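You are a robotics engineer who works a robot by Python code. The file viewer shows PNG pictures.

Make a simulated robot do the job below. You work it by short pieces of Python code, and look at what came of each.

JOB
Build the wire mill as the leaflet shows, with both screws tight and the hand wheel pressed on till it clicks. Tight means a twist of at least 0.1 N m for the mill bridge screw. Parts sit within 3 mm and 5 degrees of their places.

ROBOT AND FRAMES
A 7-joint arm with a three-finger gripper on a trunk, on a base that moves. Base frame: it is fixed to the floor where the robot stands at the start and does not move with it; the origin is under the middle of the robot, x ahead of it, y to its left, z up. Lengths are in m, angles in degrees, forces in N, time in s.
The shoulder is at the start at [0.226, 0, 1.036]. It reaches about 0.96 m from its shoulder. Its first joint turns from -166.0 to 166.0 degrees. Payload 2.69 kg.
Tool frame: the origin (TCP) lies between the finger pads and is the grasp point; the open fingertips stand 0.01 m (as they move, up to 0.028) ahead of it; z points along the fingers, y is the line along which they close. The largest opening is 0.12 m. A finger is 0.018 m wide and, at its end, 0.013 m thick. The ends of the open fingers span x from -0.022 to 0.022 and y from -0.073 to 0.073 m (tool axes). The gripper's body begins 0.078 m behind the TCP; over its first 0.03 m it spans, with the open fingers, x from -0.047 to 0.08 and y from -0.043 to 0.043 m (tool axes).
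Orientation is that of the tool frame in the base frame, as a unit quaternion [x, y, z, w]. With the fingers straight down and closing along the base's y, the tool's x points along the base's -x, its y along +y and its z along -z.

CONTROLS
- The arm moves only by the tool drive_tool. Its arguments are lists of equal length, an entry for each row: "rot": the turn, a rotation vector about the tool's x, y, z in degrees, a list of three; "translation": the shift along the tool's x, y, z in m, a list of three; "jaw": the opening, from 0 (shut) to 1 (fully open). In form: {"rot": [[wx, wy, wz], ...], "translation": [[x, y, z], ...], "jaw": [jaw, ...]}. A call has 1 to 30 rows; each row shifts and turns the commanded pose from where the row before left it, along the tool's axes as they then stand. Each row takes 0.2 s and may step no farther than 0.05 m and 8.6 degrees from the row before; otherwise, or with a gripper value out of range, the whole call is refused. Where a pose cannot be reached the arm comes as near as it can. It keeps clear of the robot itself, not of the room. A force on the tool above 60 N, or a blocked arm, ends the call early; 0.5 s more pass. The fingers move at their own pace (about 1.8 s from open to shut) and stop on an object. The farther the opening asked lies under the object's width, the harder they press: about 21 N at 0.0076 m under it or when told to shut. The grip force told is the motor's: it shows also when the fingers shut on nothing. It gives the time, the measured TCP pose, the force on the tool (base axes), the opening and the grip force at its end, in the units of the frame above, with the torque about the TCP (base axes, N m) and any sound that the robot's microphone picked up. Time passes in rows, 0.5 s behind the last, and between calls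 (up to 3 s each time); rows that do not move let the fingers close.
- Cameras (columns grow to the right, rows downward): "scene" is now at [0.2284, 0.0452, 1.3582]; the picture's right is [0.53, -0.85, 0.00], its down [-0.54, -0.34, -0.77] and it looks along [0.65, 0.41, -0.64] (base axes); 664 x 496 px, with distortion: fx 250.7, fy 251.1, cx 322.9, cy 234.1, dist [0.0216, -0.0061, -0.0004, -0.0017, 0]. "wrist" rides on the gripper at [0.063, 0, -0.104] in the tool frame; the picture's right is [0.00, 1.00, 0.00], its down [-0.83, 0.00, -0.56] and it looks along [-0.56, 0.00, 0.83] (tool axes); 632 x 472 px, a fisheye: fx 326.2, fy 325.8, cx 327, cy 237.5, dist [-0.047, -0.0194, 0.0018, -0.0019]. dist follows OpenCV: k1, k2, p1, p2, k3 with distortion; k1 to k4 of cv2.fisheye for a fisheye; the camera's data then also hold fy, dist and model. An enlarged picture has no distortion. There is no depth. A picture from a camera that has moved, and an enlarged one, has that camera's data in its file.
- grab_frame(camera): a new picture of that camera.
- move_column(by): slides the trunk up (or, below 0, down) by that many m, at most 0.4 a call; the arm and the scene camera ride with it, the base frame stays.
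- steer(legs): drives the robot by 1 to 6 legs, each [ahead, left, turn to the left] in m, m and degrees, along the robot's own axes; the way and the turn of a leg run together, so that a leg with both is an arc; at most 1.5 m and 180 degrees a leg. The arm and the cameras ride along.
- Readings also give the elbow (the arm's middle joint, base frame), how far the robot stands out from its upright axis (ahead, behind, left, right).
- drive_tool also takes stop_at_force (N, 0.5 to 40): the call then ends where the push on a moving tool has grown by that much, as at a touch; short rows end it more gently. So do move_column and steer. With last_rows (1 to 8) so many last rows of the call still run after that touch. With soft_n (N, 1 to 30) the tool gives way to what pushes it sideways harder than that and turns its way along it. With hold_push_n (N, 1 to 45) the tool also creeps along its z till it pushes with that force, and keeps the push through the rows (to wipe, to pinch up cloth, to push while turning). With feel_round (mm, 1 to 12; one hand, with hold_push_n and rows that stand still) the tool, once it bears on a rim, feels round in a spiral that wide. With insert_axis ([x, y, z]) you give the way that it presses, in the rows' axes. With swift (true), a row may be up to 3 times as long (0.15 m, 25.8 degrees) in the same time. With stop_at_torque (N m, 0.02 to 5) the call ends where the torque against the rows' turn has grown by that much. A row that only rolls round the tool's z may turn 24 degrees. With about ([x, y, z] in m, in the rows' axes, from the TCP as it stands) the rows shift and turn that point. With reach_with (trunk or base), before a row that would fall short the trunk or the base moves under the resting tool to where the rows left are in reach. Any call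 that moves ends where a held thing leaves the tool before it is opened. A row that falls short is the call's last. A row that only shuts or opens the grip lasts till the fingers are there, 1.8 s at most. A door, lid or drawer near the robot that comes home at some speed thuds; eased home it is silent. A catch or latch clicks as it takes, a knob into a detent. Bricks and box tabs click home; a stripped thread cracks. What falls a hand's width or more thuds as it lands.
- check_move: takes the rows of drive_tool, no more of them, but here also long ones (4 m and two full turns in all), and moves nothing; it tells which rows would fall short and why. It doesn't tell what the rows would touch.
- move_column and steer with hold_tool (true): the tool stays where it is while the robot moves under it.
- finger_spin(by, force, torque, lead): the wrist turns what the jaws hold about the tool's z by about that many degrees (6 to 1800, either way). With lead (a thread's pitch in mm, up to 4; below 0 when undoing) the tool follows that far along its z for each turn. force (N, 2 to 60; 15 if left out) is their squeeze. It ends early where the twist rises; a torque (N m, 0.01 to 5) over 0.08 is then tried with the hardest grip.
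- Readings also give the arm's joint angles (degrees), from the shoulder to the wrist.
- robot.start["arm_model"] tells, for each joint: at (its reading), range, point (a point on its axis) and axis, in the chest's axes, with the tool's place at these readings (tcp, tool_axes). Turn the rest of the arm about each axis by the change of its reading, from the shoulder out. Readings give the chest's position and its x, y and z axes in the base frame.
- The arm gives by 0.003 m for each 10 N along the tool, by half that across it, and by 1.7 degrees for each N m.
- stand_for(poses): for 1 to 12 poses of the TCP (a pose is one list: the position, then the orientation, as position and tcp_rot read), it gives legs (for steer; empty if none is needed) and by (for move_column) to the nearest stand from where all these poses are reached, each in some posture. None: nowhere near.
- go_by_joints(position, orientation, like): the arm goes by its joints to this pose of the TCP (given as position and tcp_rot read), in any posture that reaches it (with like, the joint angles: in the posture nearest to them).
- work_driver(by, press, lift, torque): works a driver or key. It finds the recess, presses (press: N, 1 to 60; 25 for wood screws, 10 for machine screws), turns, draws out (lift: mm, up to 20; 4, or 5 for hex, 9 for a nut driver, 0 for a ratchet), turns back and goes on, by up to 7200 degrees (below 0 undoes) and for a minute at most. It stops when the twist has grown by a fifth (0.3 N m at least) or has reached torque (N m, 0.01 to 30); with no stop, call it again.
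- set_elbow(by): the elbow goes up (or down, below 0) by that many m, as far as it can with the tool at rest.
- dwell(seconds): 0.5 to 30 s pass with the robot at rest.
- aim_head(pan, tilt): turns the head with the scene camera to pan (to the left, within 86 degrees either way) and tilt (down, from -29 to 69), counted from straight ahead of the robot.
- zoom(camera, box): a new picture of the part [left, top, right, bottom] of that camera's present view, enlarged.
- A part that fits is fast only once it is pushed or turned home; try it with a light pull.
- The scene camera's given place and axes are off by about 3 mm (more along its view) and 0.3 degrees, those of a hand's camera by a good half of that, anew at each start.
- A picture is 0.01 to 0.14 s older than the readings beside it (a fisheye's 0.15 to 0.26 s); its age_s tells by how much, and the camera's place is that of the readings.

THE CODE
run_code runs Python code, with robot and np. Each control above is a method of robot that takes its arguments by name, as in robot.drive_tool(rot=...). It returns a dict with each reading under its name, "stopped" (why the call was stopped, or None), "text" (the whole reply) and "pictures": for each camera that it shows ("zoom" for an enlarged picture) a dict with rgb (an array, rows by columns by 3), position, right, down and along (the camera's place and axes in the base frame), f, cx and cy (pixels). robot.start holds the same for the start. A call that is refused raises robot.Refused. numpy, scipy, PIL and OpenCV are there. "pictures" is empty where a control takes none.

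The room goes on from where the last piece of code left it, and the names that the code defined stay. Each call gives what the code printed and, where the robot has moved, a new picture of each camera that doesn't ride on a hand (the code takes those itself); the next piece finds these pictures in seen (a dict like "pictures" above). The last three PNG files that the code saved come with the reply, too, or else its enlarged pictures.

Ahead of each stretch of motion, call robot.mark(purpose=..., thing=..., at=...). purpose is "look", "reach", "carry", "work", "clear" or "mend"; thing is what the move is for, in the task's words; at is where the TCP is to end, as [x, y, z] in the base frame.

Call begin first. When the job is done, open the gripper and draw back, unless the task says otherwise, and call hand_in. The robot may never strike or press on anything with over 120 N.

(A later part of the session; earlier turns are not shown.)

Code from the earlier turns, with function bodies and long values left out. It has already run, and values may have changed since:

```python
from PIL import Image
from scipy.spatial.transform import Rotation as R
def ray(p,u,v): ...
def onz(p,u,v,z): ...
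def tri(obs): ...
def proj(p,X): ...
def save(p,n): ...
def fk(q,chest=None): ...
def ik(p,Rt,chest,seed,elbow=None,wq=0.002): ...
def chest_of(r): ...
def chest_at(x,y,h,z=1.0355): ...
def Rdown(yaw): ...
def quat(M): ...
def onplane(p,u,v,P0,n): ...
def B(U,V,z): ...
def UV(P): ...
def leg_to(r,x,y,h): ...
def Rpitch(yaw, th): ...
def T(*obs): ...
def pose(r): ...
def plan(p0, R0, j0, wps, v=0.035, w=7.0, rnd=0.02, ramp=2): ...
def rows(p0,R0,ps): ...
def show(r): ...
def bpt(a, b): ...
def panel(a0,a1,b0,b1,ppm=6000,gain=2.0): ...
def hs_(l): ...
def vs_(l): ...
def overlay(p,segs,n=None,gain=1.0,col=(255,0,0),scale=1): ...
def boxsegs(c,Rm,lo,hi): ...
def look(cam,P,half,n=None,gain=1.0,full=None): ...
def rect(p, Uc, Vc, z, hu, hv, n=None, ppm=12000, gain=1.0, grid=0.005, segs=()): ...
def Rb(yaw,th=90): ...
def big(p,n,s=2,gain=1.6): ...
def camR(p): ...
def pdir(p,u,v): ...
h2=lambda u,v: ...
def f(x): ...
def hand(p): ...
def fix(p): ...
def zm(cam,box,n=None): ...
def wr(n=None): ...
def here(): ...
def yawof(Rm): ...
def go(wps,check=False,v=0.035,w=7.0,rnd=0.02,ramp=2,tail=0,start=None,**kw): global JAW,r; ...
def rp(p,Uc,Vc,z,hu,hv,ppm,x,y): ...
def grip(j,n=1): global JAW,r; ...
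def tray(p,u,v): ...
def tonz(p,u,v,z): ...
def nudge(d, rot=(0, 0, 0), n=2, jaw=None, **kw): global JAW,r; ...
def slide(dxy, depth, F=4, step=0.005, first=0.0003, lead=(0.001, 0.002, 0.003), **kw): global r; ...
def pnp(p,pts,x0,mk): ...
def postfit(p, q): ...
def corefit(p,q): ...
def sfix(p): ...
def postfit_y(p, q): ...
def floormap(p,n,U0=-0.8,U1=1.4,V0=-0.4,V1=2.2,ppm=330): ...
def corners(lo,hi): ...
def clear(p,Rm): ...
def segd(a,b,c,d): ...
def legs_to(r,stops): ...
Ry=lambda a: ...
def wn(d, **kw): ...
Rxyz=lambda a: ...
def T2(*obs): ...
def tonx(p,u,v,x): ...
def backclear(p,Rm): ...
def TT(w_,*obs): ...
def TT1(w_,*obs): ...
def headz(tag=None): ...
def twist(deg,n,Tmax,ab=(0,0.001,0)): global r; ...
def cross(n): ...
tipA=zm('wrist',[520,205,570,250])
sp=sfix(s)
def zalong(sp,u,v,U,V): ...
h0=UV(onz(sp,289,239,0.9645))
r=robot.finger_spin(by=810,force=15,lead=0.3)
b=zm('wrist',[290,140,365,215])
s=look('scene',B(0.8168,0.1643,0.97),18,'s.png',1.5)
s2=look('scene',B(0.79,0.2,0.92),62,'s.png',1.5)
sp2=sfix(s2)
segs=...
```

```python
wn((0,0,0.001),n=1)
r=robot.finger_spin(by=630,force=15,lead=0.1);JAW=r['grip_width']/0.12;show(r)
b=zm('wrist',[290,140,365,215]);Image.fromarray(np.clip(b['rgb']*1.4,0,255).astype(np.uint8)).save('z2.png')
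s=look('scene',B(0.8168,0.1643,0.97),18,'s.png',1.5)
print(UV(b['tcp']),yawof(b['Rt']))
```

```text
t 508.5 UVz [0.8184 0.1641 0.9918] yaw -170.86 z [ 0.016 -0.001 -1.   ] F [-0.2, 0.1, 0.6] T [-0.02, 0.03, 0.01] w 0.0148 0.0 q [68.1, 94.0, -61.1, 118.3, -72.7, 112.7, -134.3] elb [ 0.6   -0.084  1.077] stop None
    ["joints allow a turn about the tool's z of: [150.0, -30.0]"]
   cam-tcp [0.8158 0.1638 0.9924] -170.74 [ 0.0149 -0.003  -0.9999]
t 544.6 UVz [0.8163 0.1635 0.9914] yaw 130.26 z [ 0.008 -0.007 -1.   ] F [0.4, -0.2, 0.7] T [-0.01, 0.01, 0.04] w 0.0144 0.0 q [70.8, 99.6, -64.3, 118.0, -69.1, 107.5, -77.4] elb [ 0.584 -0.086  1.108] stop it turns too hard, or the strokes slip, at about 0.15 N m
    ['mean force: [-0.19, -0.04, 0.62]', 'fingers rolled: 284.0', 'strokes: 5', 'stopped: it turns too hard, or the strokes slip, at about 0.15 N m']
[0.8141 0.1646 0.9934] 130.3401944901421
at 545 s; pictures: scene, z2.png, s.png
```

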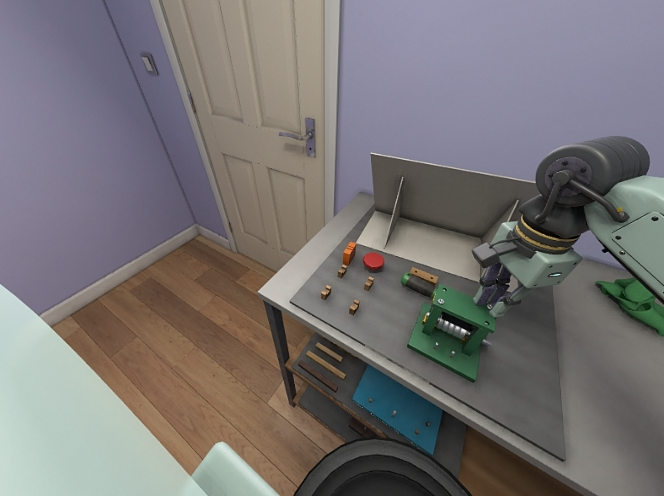

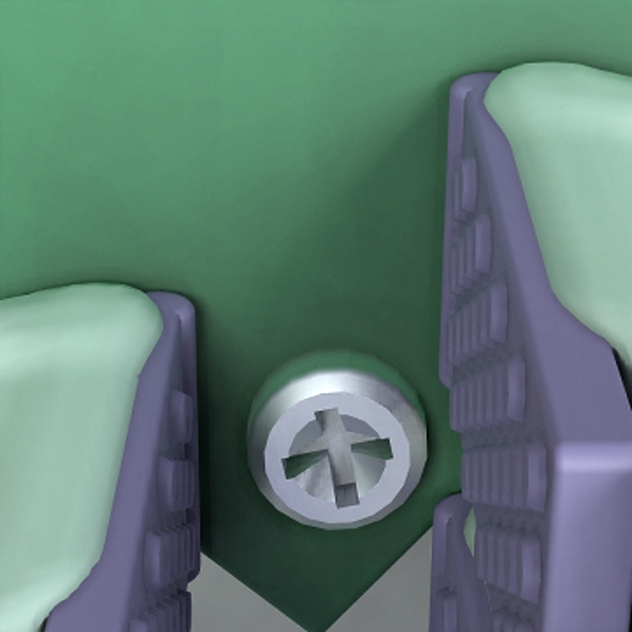

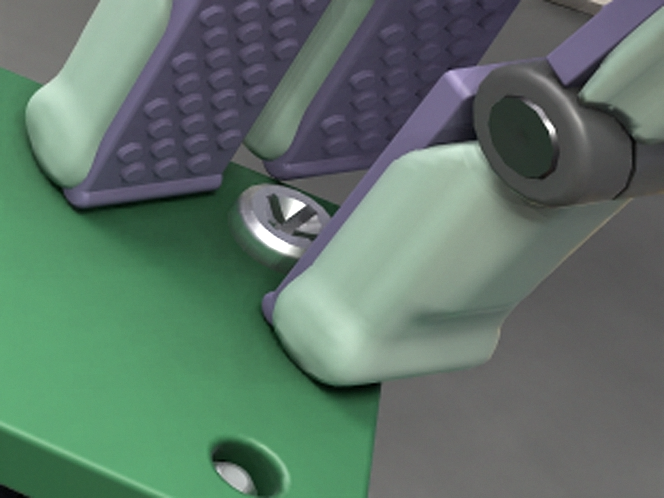

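```python
t,Rm=here()
def chk(poses,start=None):
    p0,R0=start or here()
    print(robot.check_move(**rows(p0,R0,poses))['text'])
P=[(B(0.816,0.164,1.02),Rb(125),0.2),(B(0.89,0.27,0.96),Rb(86.6,100),0.35),(B(0.89,0.27,0.887),Rb(86.6,100),0.35),(B(0.89,0.27,1.0),Rb(86.6,100),0.35),(B(0.85,0.25,1.10),Rb(86.6,55),0.35),(B(0.78,0.225,1.13),Rb(86.6,10),0.35)]
chk(P)
for y in (130,120,110,60,45,30):
    print(y);chk(P+[(B(0.782,0.24,1.11)-Rb(y,10)[:,2]*0.018,Rb(y,10),0.35),(B(0.817,0.164,1.11)-Rb(y,10)[:,2]*0.018,Rb(y,10),0.35)])
ch=chest_of(r);q=np.array(r['joint angles'])
for p_,R_,j in P+[(B(0.782,0.24,1.11)-Rb(y,10)[:,2]*0.018,Rb(y,10),0) for y in (110,90,70,50,30)]:
    q,e,er,pts=ik(p_,R_,ch,q);print(UV(p_).round(3),q.round(0),round(e,4),round(er,1),'elbow',UV(pts[3]).round(2),'wrist',UV(pts[5]).round(2))
```

```text
every row is in reach
130
would fall short: row 8 (row 8: joint 6 at its end (1 is at the shoulder); short by 0.02 m and 0.0 degrees; no clear posture reaches the last pose from here; it does with the base 0.1 m ahead and 0.0 to the left; it does with the tool turned by [10.0, 11.0, 0.0] degrees about the base axes; with reach_with the robot looks for a place from which the rows are in reach)
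120
every row is in reach
110
every row is in reach
60
every row is in reach
45
every row is in reach
30
would fall short: row 7, 8 (row 7: joint 4 at its end (1 is at the shoulder); short by 0.007 m and 15.0 degrees; another posture of the arm reaches the last pose; with reach_with the robot looks for a place from which the rows are in reach)
[0.816 0.164 1.02 ] [ 71. 103. -62. 115. -66. 109. -73.] 0.0 0.0 elbow [ 0.58 -0.08  1.13] wrist [0.82 0.16 1.26]
[0.89 0.27 0.96] [ 47. 109. -80. 106. -73. 103. -26.] 0.0 0.0 elbow [0.69 0.01 1.15] wrist [0.89 0.31 1.19]
[0.89  0.27  0.887] [ 47. 104. -86. 110. -80.  98. -23.] 0.0 0.0 elbow [0.7  0.   1.12] wrist [0.89 0.31 1.12]
[0.89 0.27 1.  ] [ 47. 111. -76. 103. -70. 106. -27.] 0.0 0.0 elbow [0.69 0.02 1.17] wrist [0.89 0.31 1.23]
[0.85 0.25 1.1 ] [ 64.  93. -52. 104. -53.  97. -31.] 0.0 0.0 elbow [ 0.62 -0.07  1.07] wrist [0.84 0.12 1.29]
[0.78  0.225 1.13 ] [ 74.  62. -42. 118. -40.  81. -32.] 0.0 0.0 elbow [ 0.55 -0.08  0.89] wrist [ 0.77 -0.01  1.17]
[0.788 0.223 1.113] [ 62.  64. -43. 103. -30.  98. -43.] 0.0 0.0 elbow [ 0.62 -0.05  0.9 ] wrist [0.87 0.01 1.15]
[0.782 0.222 1.113] [ 72.  60. -43. 116. -40.  85. -34.] 0.0 0.0 elbow [ 0.56 -0.07  0.87] wrist [ 0.78 -0.01  1.15]
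[0.776 0.223 1.113] [ 82.  57. -43. 130. -53.  72. -21.] 0.0 0.0 elbow [ 0.5  -0.08  0.86] wrist [0.7  0.01 1.15]
[0.771 0.226 1.113] [ 91.  57. -43. 144. -70.  63.  -1.] 0.0 0.0 elbow [ 0.46 -0.08  0.86] wrist [0.62 0.05 1.15]
[0.767 0.231 1.113] [ 69.  55. -21. 147. -91.  86.  21.] 0.0357 5.3 elbow [ 0.56 -0.05  0.85] wrist [0.6  0.08 1.19]
at 545 s; pictures: scene
```

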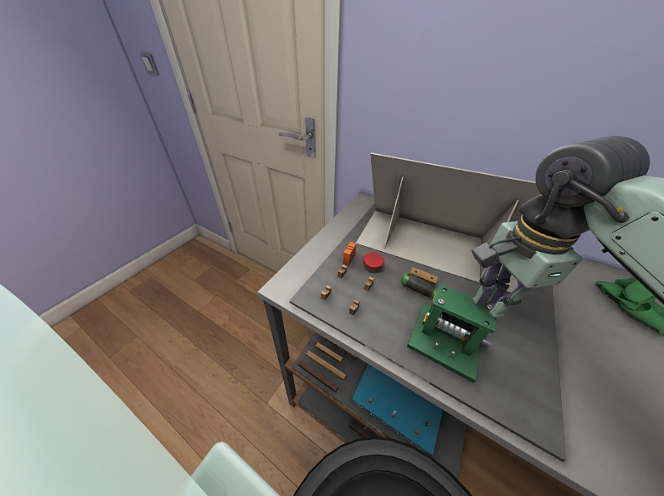

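```python
t,Rm=here();u=UV(t)
robot.mark(purpose='reach',thing='screwdriver',at=B(0.890,0.270,0.887).tolist())
wps=[(B(u[0],u[1],1.012),Rb(128),0.16),(B(0.85,0.205,1.015),Rb(108,94),0.28),(B(0.886,0.26,0.985),Rb(90,99),0.34),(B(0.8895,0.27,0.935),Rb(86.6,100),0.34)]
ps=go(wps,check=True,v=0.025,rnd=0.01)
for p_,R_,j_ in ps: print(UV(p_).round(3),round(yawof(R_)),backclear(p_,R_))
go(wps,v=0.025,rnd=0.01)
p=wr();big(p,'w.png',gain=1.3)
a=look('wrist',B(0.895,0.275,0.875),110,None,1.3)
im=rect(a,0.90,0.28,0.869,0.05,0.06,'r.png',ppm=8000,gain=1.5,grid=0.01)
s=look('scene',B(0.9,0.275,0.89),35,'s.png',1.5)
```

```text
11 every row is in reach
[0.814 0.165 1.001] 129 160
[0.818 0.169 1.01 ] 126 152
[0.828 0.181 1.013] 120 141
[0.84  0.194 1.014] 113 131
[0.852 0.209 1.012] 107 122
[0.864 0.226 1.003] 101 116
[0.876 0.244 0.993] 95 85
[0.885 0.259 0.98 ] 90 84
[0.888 0.265 0.958] 88 72
[0.889 0.268 0.943] 87 76
[0.89  0.27  0.935] 87 80
t 547.2 UVz [0.8914 0.2686 0.9331] yaw 86.76 z [ 0.021 -0.174 -0.985] F [-0.2, -0.5, 0.7] T [-0.02, 0.02, 0.02] w 0.0406 0.0 q [47.6, 110.7, -84.9, 107.4, -73.1, 97.6, -26.2] elb [0.687 0.013 1.164] stop None
    ["joints allow a turn about the tool's z of: [200.0, -150.0]"]
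   cam-tcp [0.8905 0.2703 0.933 ] err mm [ 1.0344  0.32   -2.0363] rot err [-0.06  0.11  0.12]
at 547 s; pictures: scene, w.png, r.png, s.png
```

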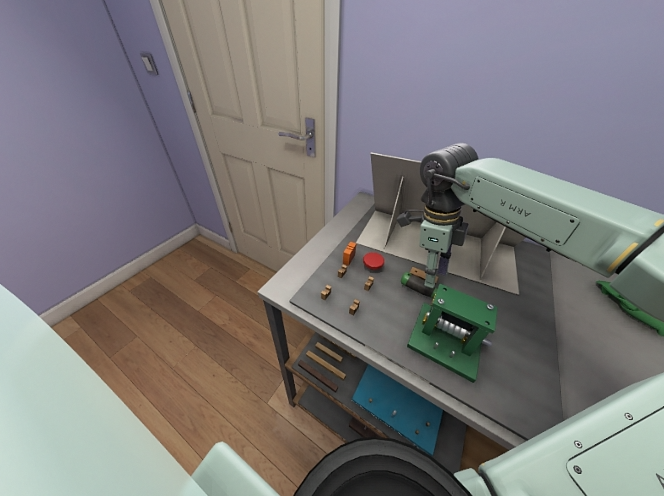

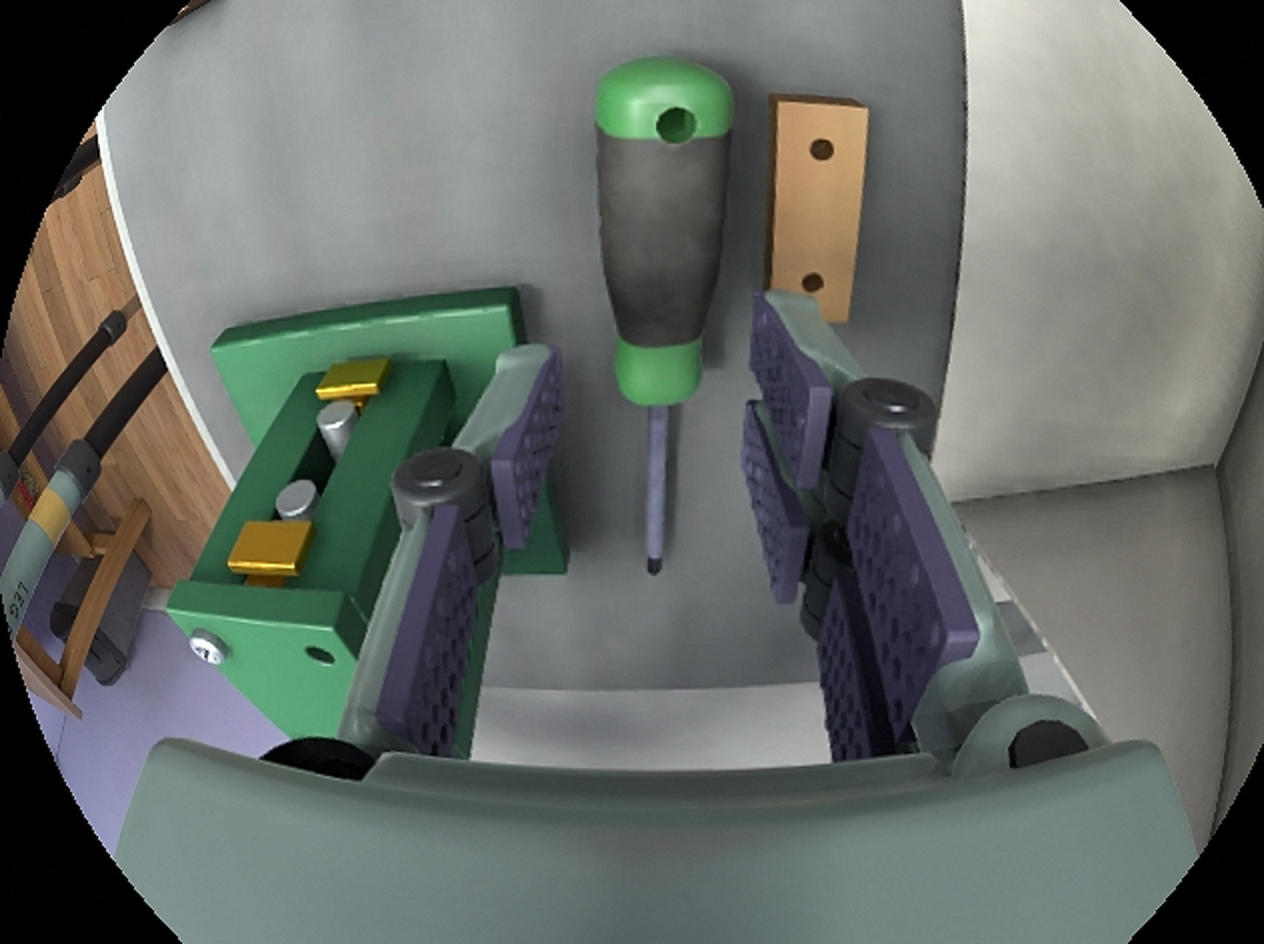

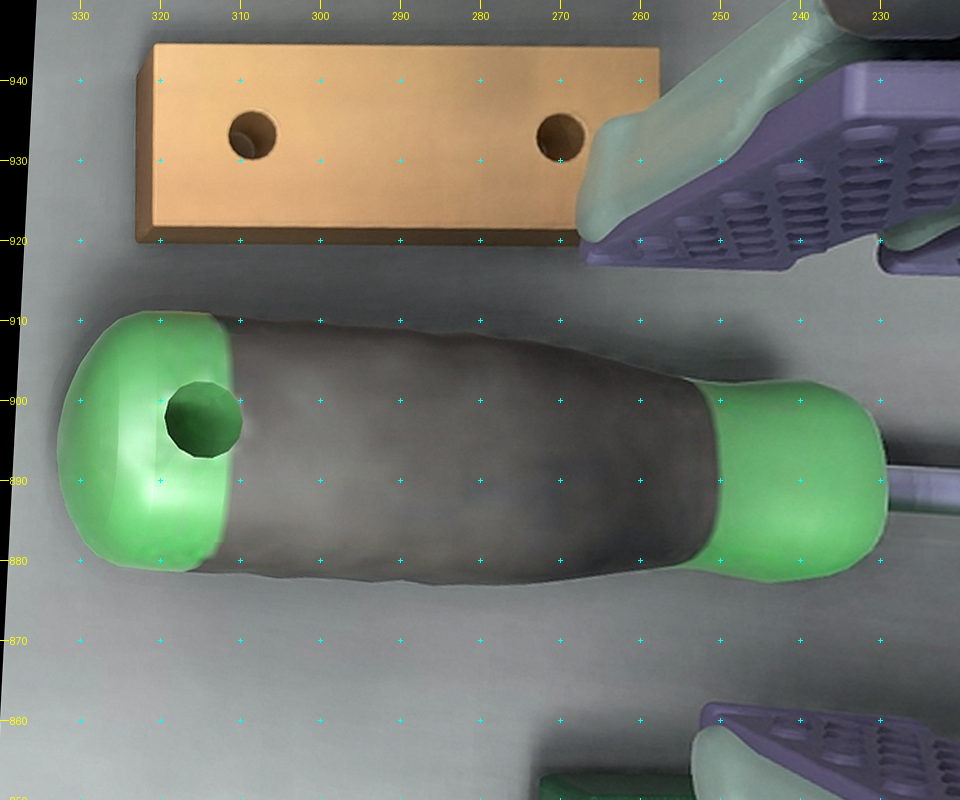

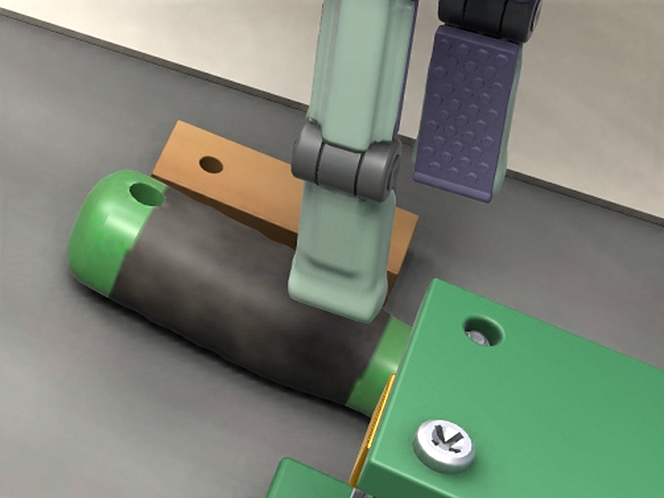

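```python
pD=wr()
tipB=zm('wrist',[312,268,342,298]);Image.fromarray(np.clip(tipB['rgb']*2.2,0,255).astype(np.uint8)).save('a.png')
tipS=look('scene',B(0.8815,0.135,0.869),10,'s.png',2.2)
im=rect(a,0.89,0.2,0.869,0.025,0.085,'r.png',ppm=7000,gain=1.5,grid=0.01)
```

```text
at 547 s; pictures: a.png, s.png, r.png
```

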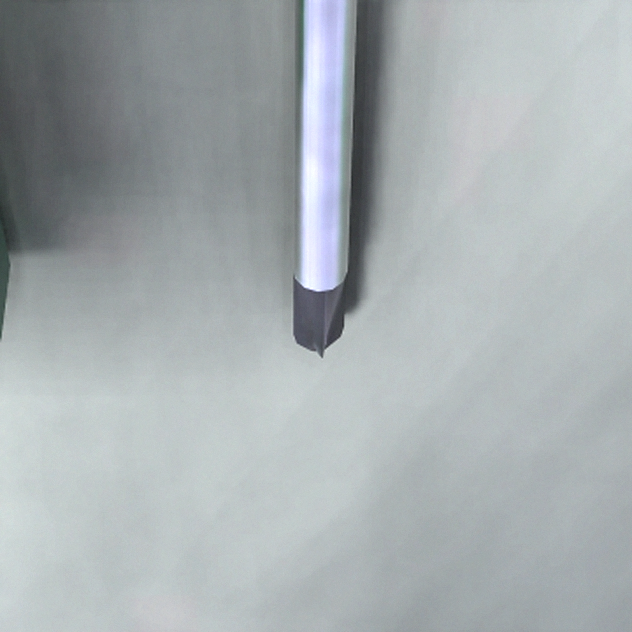

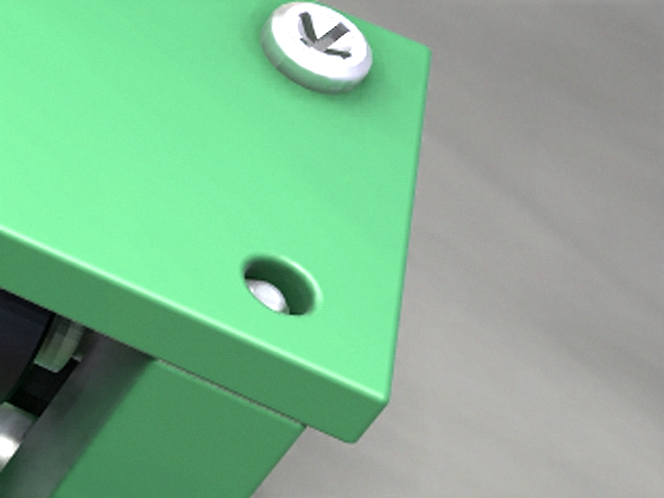

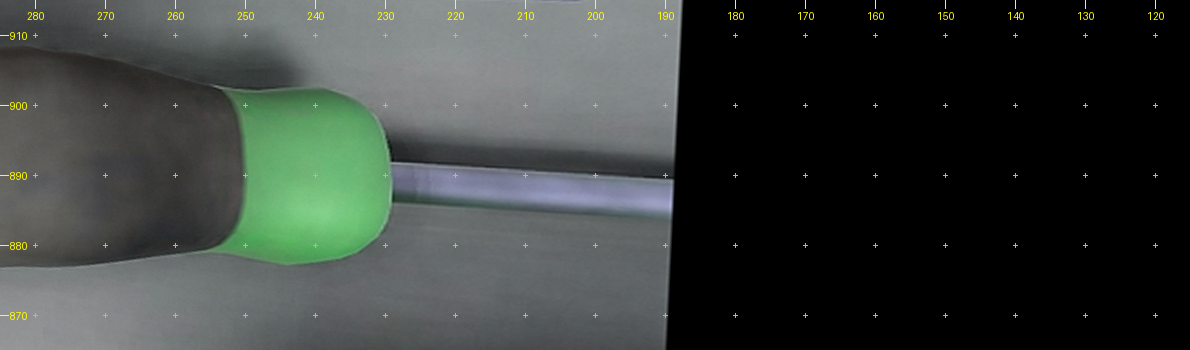

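```python
print('tip',T((tipA,436,338),(tipB,321,350)))
Rg=Rb(86.3,100)
# axis point to grip: V=0.293; TCP sits 0.018 behind it along the tool's z
Ug=0.8934
go([(B(0.8929,0.2935,0.915),Rg,0.30),(B(0.8929,0.2955,0.8985),Rg,0.30)],v=0.012,rnd=0.004)
a=look('wrist',B(0.895,0.29,0.87),80,None,1.3)
im=rect(a,0.90,0.29,0.867,0.04,0.045,'r.png',ppm=10000,gain=1.5,grid=0.01)
s=look('scene',B(0.9,0.29,0.88),25,'s.png',1.5)
```

```text
tip (array([0.8832, 0.1283, 0.8558]), [0.0001, 0.0001])
t 549.0 UVz [0.8951 0.2946 0.8985] yaw 86.26 z [ 0.021 -0.172 -0.985] F [-0.1, 0.2, -0.2] T [0.0, -0.03, 0.0] w 0.0363 0.1 q [43.7, 108.6, -88.6, 107.8, -75.8, 94.7, -22.3] elb [0.707 0.028 1.148] stop None
    ["joints allow a turn about the tool's z of: [200.0, -150.0]"]
   cam-tcp [0.8926 0.2961 0.8967] err mm [-0.2625  0.6288 -1.795 ] rot err [ 0.17 -0.29 -0.04]
at 549 s; pictures: scene, r.png, s.png
```

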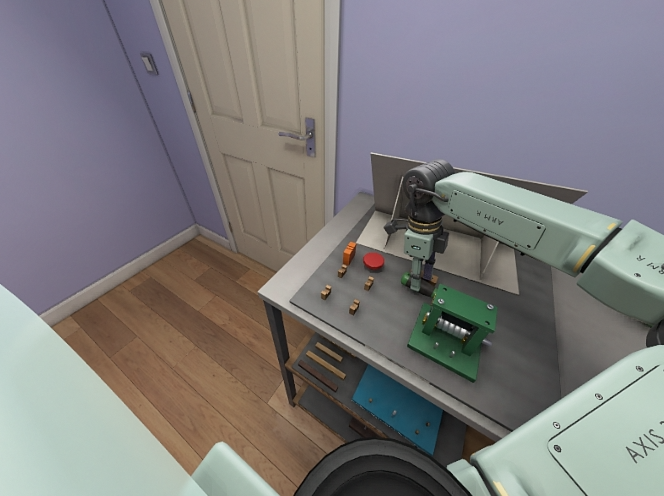

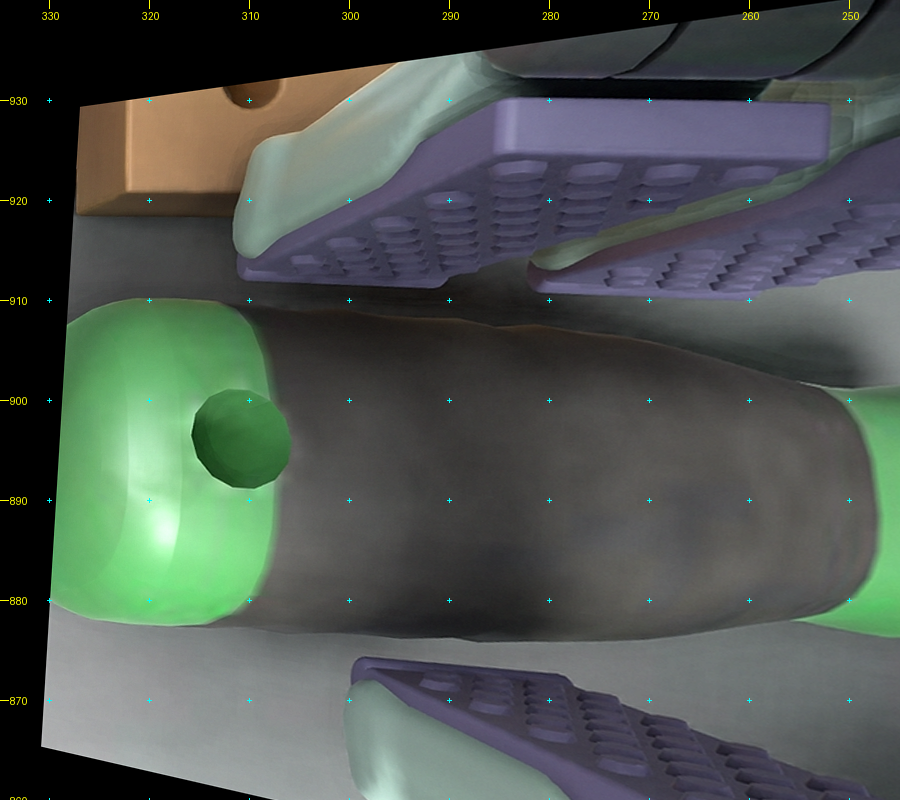

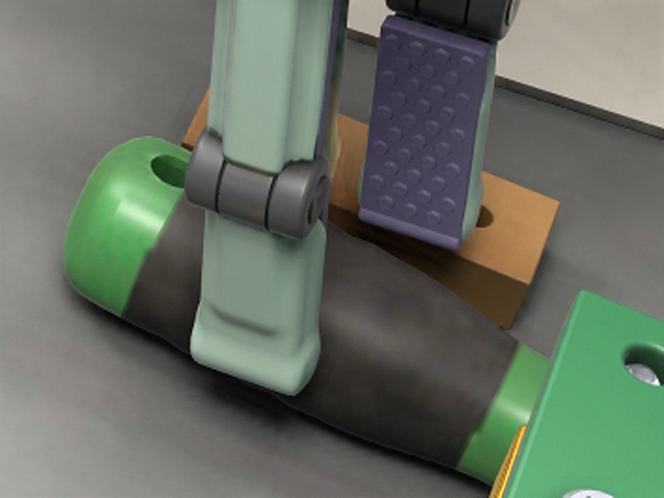

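```python
t,Rm=here();u=UV(t)
tr=[Rm.T@B(*d) for d in [(-0.0025,0,0),(-0.002,0,-0.001),(-0.0003,0,-0.003),(0,0,-0.003),(0,0,-0.0015)]]
r=robot.drive_tool(rot=[[0,0,0]]*5,translation=[x.tolist() for x in tr],jaw=[JAW]*5,stop_at_force=5);show(r)
if not r['stopped']:
    grip(0.0)
a=look('wrist',B(0.895,0.29,0.87),80,None,1.3);print(UV(a['tcp']))
im=rect(a,0.90,0.29,0.867,0.04,0.045,'r.png',ppm=10000,gain=1.5,grid=0.01)
s=look('scene',B(0.9,0.29,0.88),25,'s.png',1.5)
p=wr();big(p,'w.png',gain=1.3)
```

```text
t 550.4 UVz [0.8897 0.2929 0.8902] yaw 86.26 z [ 0.021 -0.172 -0.985] F [1.0, 0.6, -0.1] T [-0.03, -0.02, 0.03] w 0.0363 0.1 q [44.2, 108.2, -89.2, 109.4, -76.4, 93.9, -21.4] elb [0.704 0.023 1.148] stop None
    ["joints allow a turn about the tool's z of: [190.0, -150.0]"]
t 551.2 UVz [0.8899 0.2925 0.8902] yaw 86.25 z [ 0.023 -0.171 -0.985] F [1.5, 0.1, 0.2] T [-0.03, -0.03, 0.02] w 0.0353 20.9 q [44.2, 108.2, -89.2, 109.4, -76.5, 94.0, -21.5] elb [0.704 0.023 1.148] stop None
    ['mean force: [0.81, -0.17, 0.26]', "joints allow a turn about the tool's z of: [190.0, -150.0]"]
[0.8879 0.2944 0.8898]
at 551 s; pictures: scene, r.png, s.png, w.png
```

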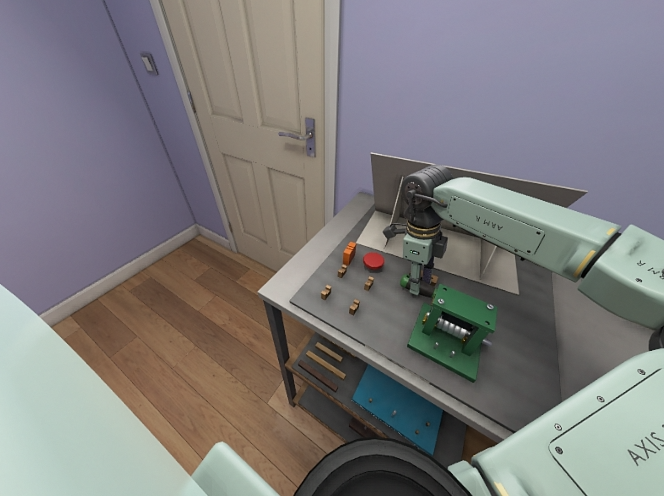

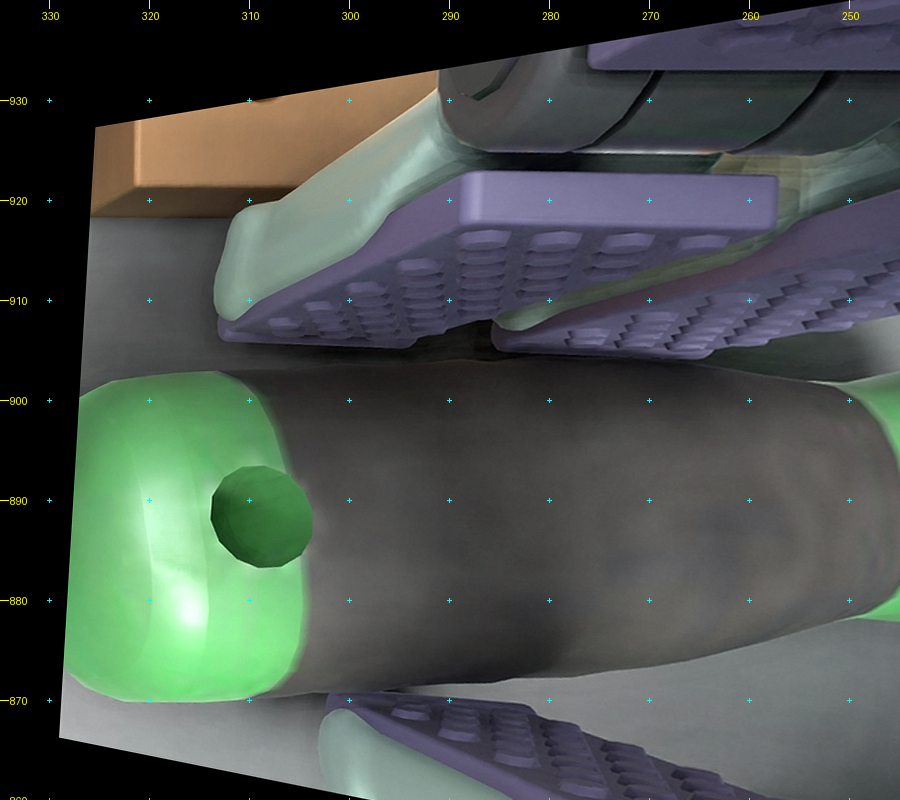

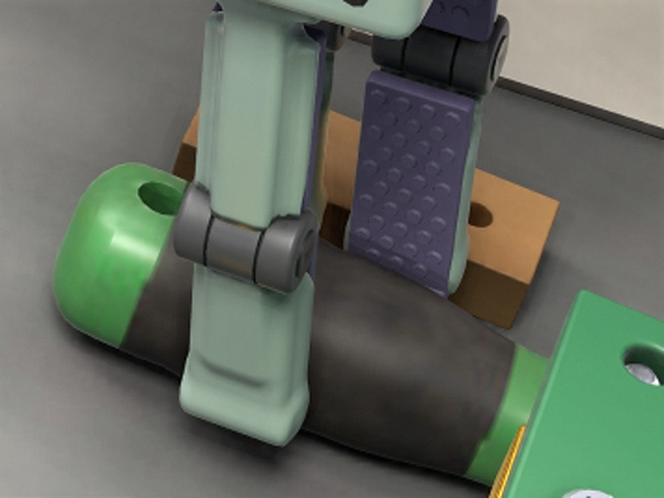

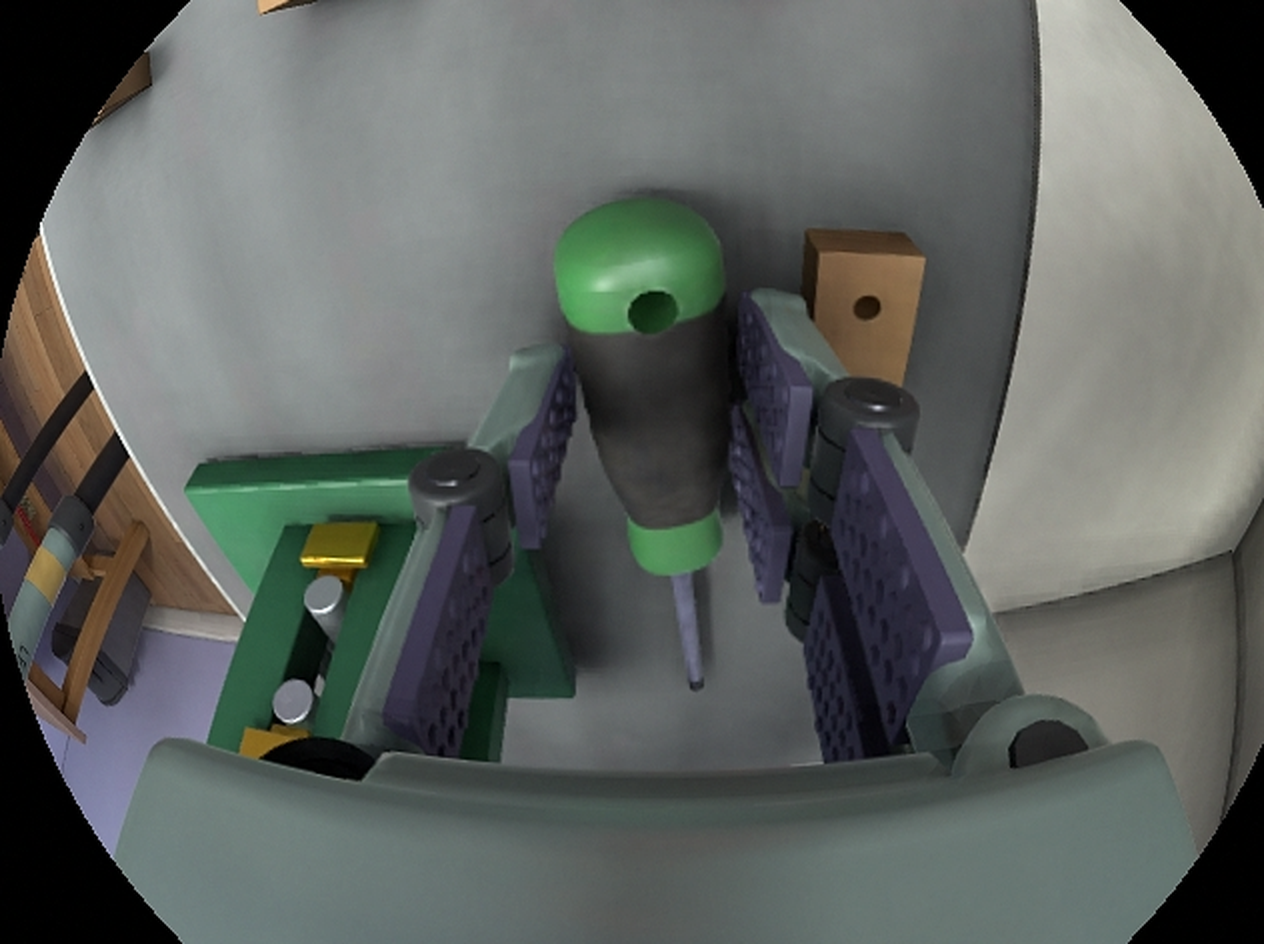

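```python
z1=zm('wrist',[345,145,405,205]);Image.fromarray(np.clip(z1['rgb']*2.5,0,255).astype(np.uint8)).save('a.png')
z2=zm('wrist',[340,195,410,265]);Image.fromarray(np.clip(z2['rgb']*2.5,0,255).astype(np.uint8)).save('b.png')
z3=zm('wrist',[255,160,325,230]);Image.fromarray(np.clip(z3['rgb']*2.5,0,255).astype(np.uint8)).save('c.png')
print(UV(onz(p,*h2(697,686),0.856)),UV(onz(p,*h2(641,262),0.872)))
```

```text
[0.8958 0.1325 0.856 ] [0.8868 0.3229 0.872 ]
at 551 s; pictures: a.png, b.png, c.png
```

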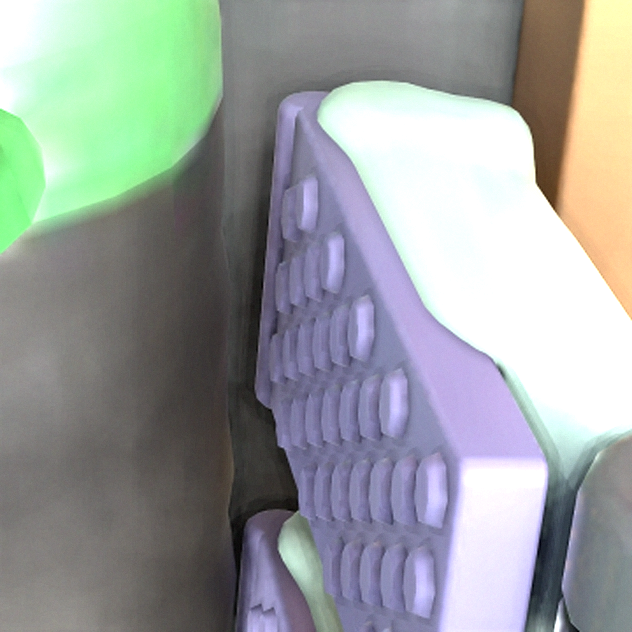

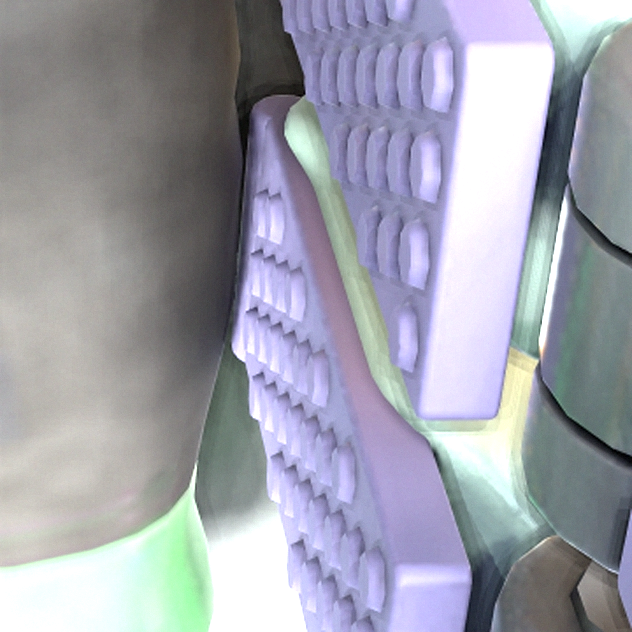

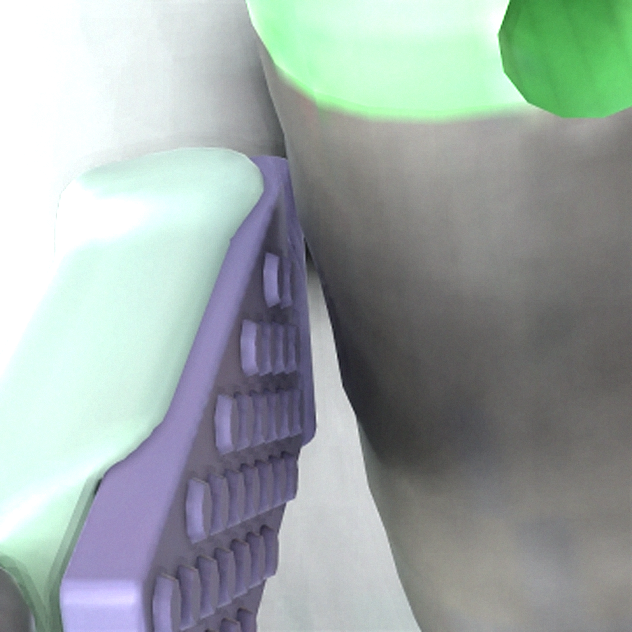

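```python
robot.mark(purpose='mend',thing='screwdriver',at=B(0.888,0.294,0.889).tolist())
t,Rm=here();ax=Rm.T@[0,0,1.]
d=(Rm.T@B(0.0,0,-0.0004)).tolist()
r=robot.drive_tool(rot=[(ax*x).tolist() for x in (0.5,3,3)],translation=[[0,0,0],d,d],jaw=[0.325]*3);JAW=0.325;show(r)
p=wr();print(UV(onz(p,*h2(697,686),0.856)))
big(p,'w0.png',gain=1.3)
```

```text
t 552.2 UVz [0.8897 0.295  0.8887] yaw 92.62 z [ 0.041 -0.171 -0.984] F [-0.3, -0.2, 0.1] T [0.02, -0.01, -0.01] w 0.0383 0.0 q [44.4, 107.9, -88.9, 110.2, -77.8, 93.7, -27.1] elb [0.706 0.024 1.142] stop None
    ["joints allow a turn about the tool's z of: [200.0, -140.0]"]
[0.9154 0.1363 0.856 ]
at 552 s; pictures: scene, w0.png
```

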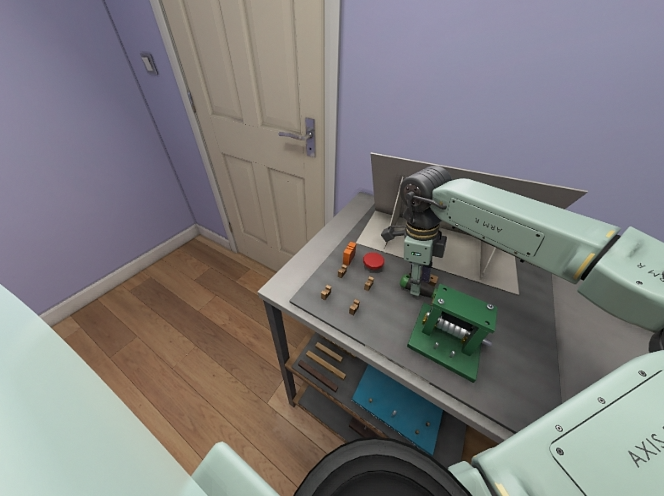

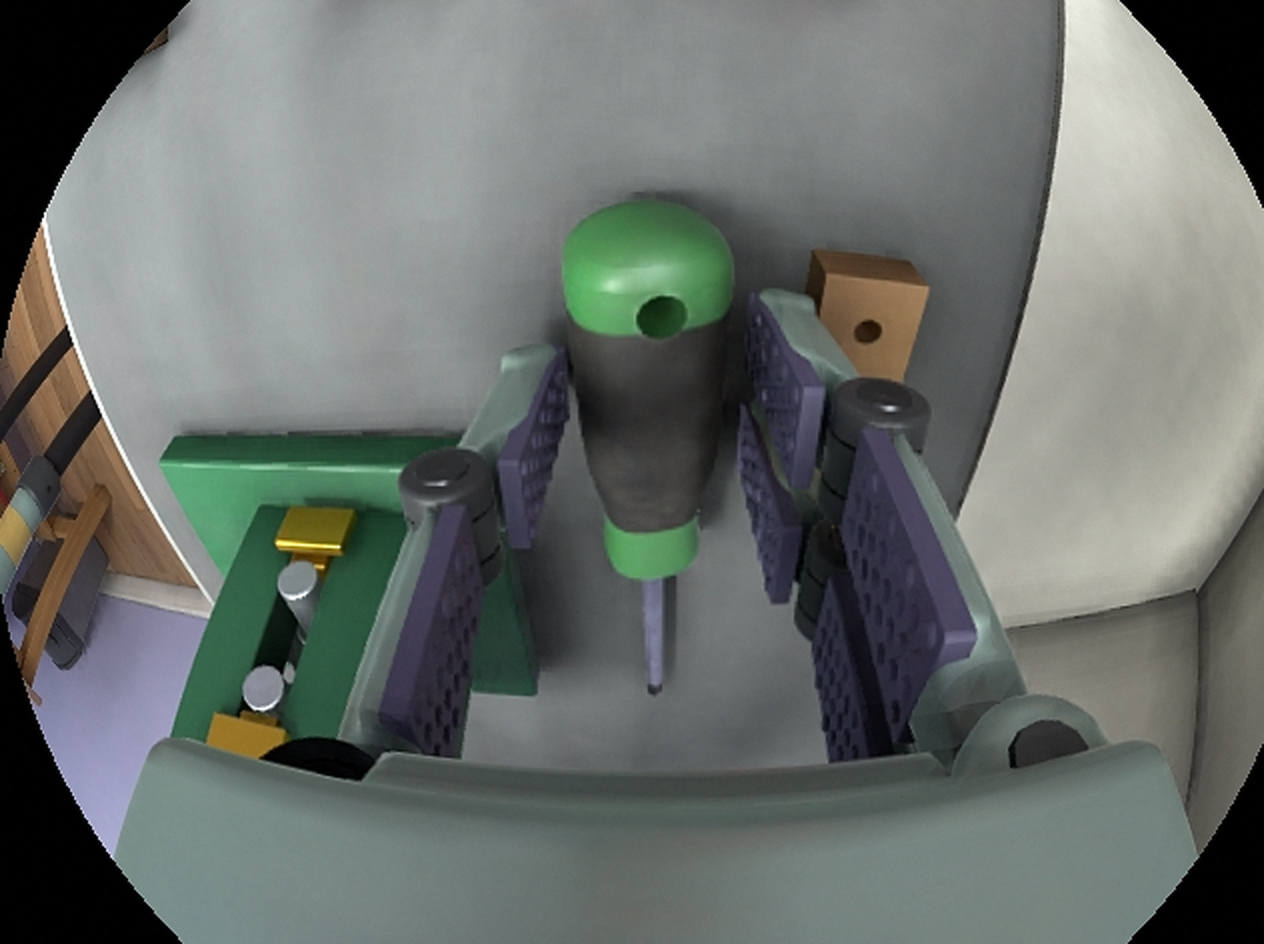

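```python
robot.mark(purpose='reach',thing='screwdriver',at=B(0.888,0.294,0.889).tolist())
grip(0.0)
p=wr();big(p,'w.png',gain=1.3);pG=p;print(UV(p['tcp']))
tipG=zm('wrist',[312,326,342,356]);Image.fromarray(np.clip(tipG['rgb']*2.2,0,255).astype(np.uint8)).save('a.png')
```

```text
t 552.9 UVz [0.8897 0.2952 0.8886] yaw 92.61 z [ 0.042 -0.17  -0.985] F [-0.7, 0.8, -0.1] T [0.03, 0.01, 0.0] w 0.0336 21.2 q [44.4, 107.9, -88.9, 110.2, -77.8, 93.7, -27.1] elb [0.706 0.024 1.142] stop None
    ['mean force: [0.14, 0.44, 0.09]', "joints allow a turn about the tool's z of: [200.0, -140.0]"]
[0.8899 0.2954 0.8889]
at 553 s; pictures: scene, w.png, a.png
```

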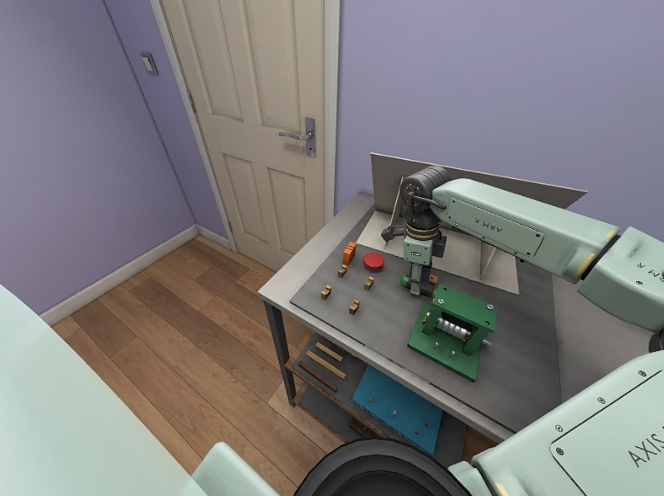

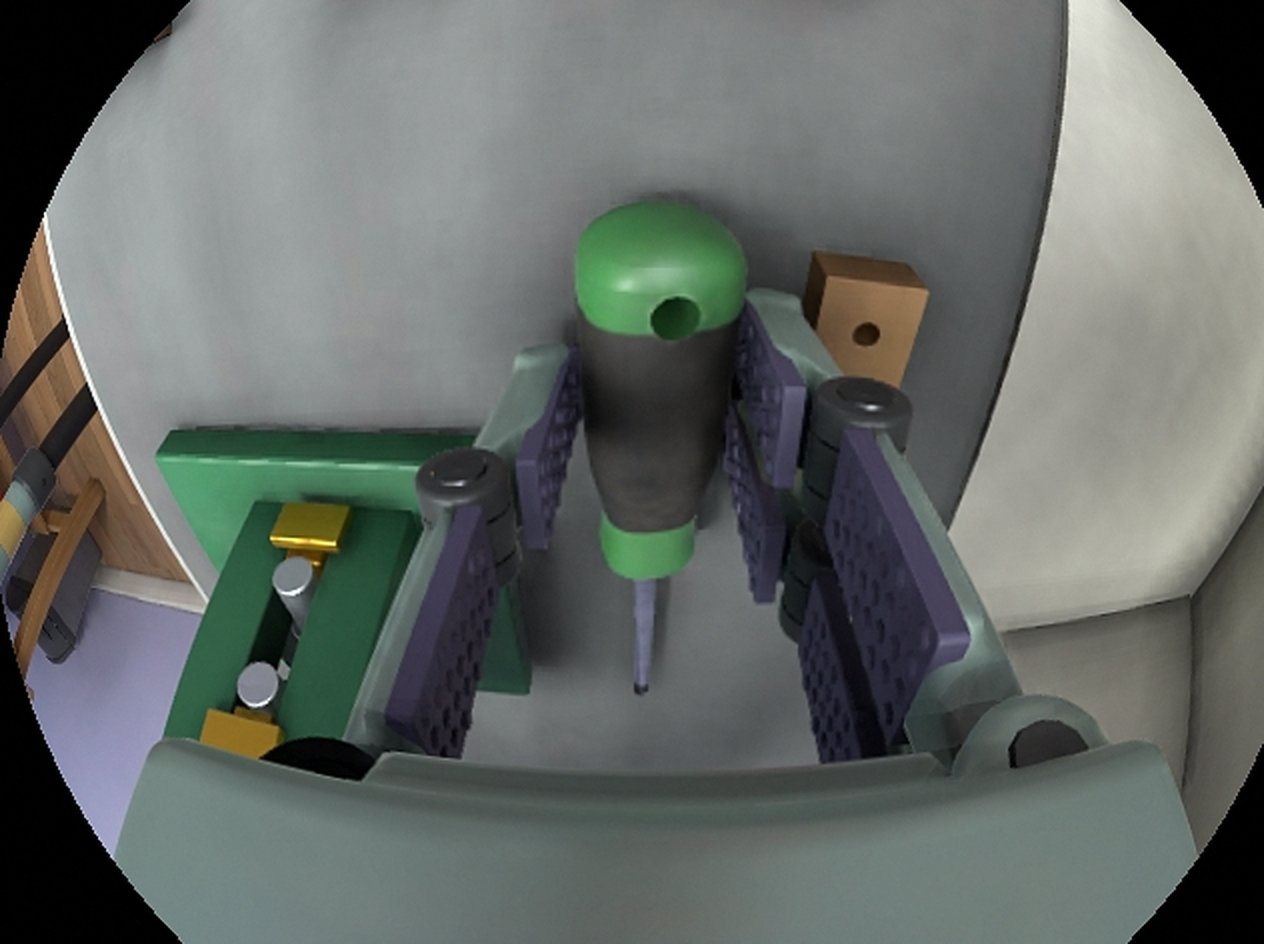

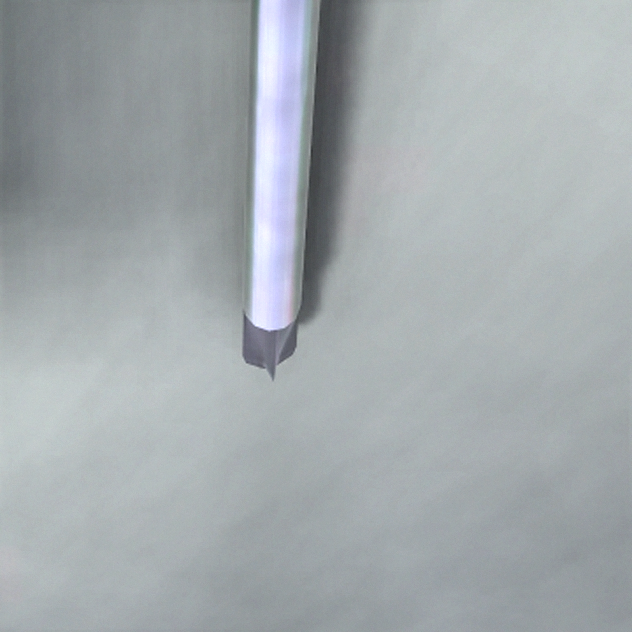

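```python
sc=sfix(robot.grab_frame(camera='scene')['pictures']['scene'])
print('board top',UV(onz(sc,372,154,1.116)),UV(onz(sc,586,190,1.116)))
tG,RG=pG['tcp'],pG['Rt']
tipW=onz(tipG,270,366,0.8558);tipT=RG.T@(tipW-tG);print(UV(tipW),tipT*1000)
hW=onz(pG,*h2(661,262),0.8724);hT=RG.T@(hW-tG);print(UV(hW),hT*1000,np.linalg.norm(hW-tipW))
aT=(tipT-hT)/np.linalg.norm(tipT-hT);print(aT)
def Rd(psi,aT=None):
    aT=aT if aT is not None else globals()['aT']
    zz=np.array([0,0,1.]);f=zz-aT*(aT@zz);f/=np.linalg.norm(f)
    A=np.stack([aT,f,np.cross(aT,f)],1);h=B(np.cos(np.radians(psi)),np.sin(np.radians(psi)),0);dn=np.array([0,0,-1.])
    return np.stack([dn,h,np.cross(dn,h)],1)@A.T
def Pd(tip,psi): return tip-Rd(psi)@tipT
S1=B(0.7818,0.2403,0.9655);S2=B(0.8165,0.165,0.9655)
def pz(p,Rm): return list(map(float,p))+R.from_matrix(Rm).as_quat().tolist()
for a1,a2 in (((40,5),(47,10)),((130,95),(137,100))):
    poses=[pz(Pd(S1+[0,0,dz],y),Rd(y)) for y in a1 for dz in (0,0.02)]+[pz(Pd(S2+[0,0,dz],y),Rd(y)) for y in a2 for dz in (0,0.02)]
    print(robot.stand_for(poses=poses)['text'])
for S,y in ((S1,127),(S2,134),(S1,37),(S2,44),(S1,10)):
    p_=Pd(S,y);R_=Rd(y);print(y,UV(p_).round(3),'wrist',UV(p_-R_[:,2]*0.235).round(3))
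```

```text
board top [0.9969 0.4914 1.116 ] [1.0468 0.0839 1.116 ]
[0.8934 0.1268 0.8558] [-160.2027   -4.452    61.9689]
[0.8894 0.3243 0.8724] [31.359   0.6808 11.2611] 0.19822586738894202
[-0.9664 -0.0259  0.2558]
legs: []
by: -0.1
legs: [[0.075, -0.075, 0.0]]
by: 0.0
127 [0.793 0.225 1.136] wrist [0.93  0.044 1.196]
134 [0.83  0.152 1.136] wrist [ 0.988 -0.012  1.196]
37 [0.767 0.229 1.136] wrist [0.585 0.092 1.196]
44 [0.803 0.152 1.136] wrist [ 0.64  -0.006  1.196]
10 [0.763 0.237 1.136] wrist [0.539 0.197 1.196]
at 553 s; pictures: scene
```

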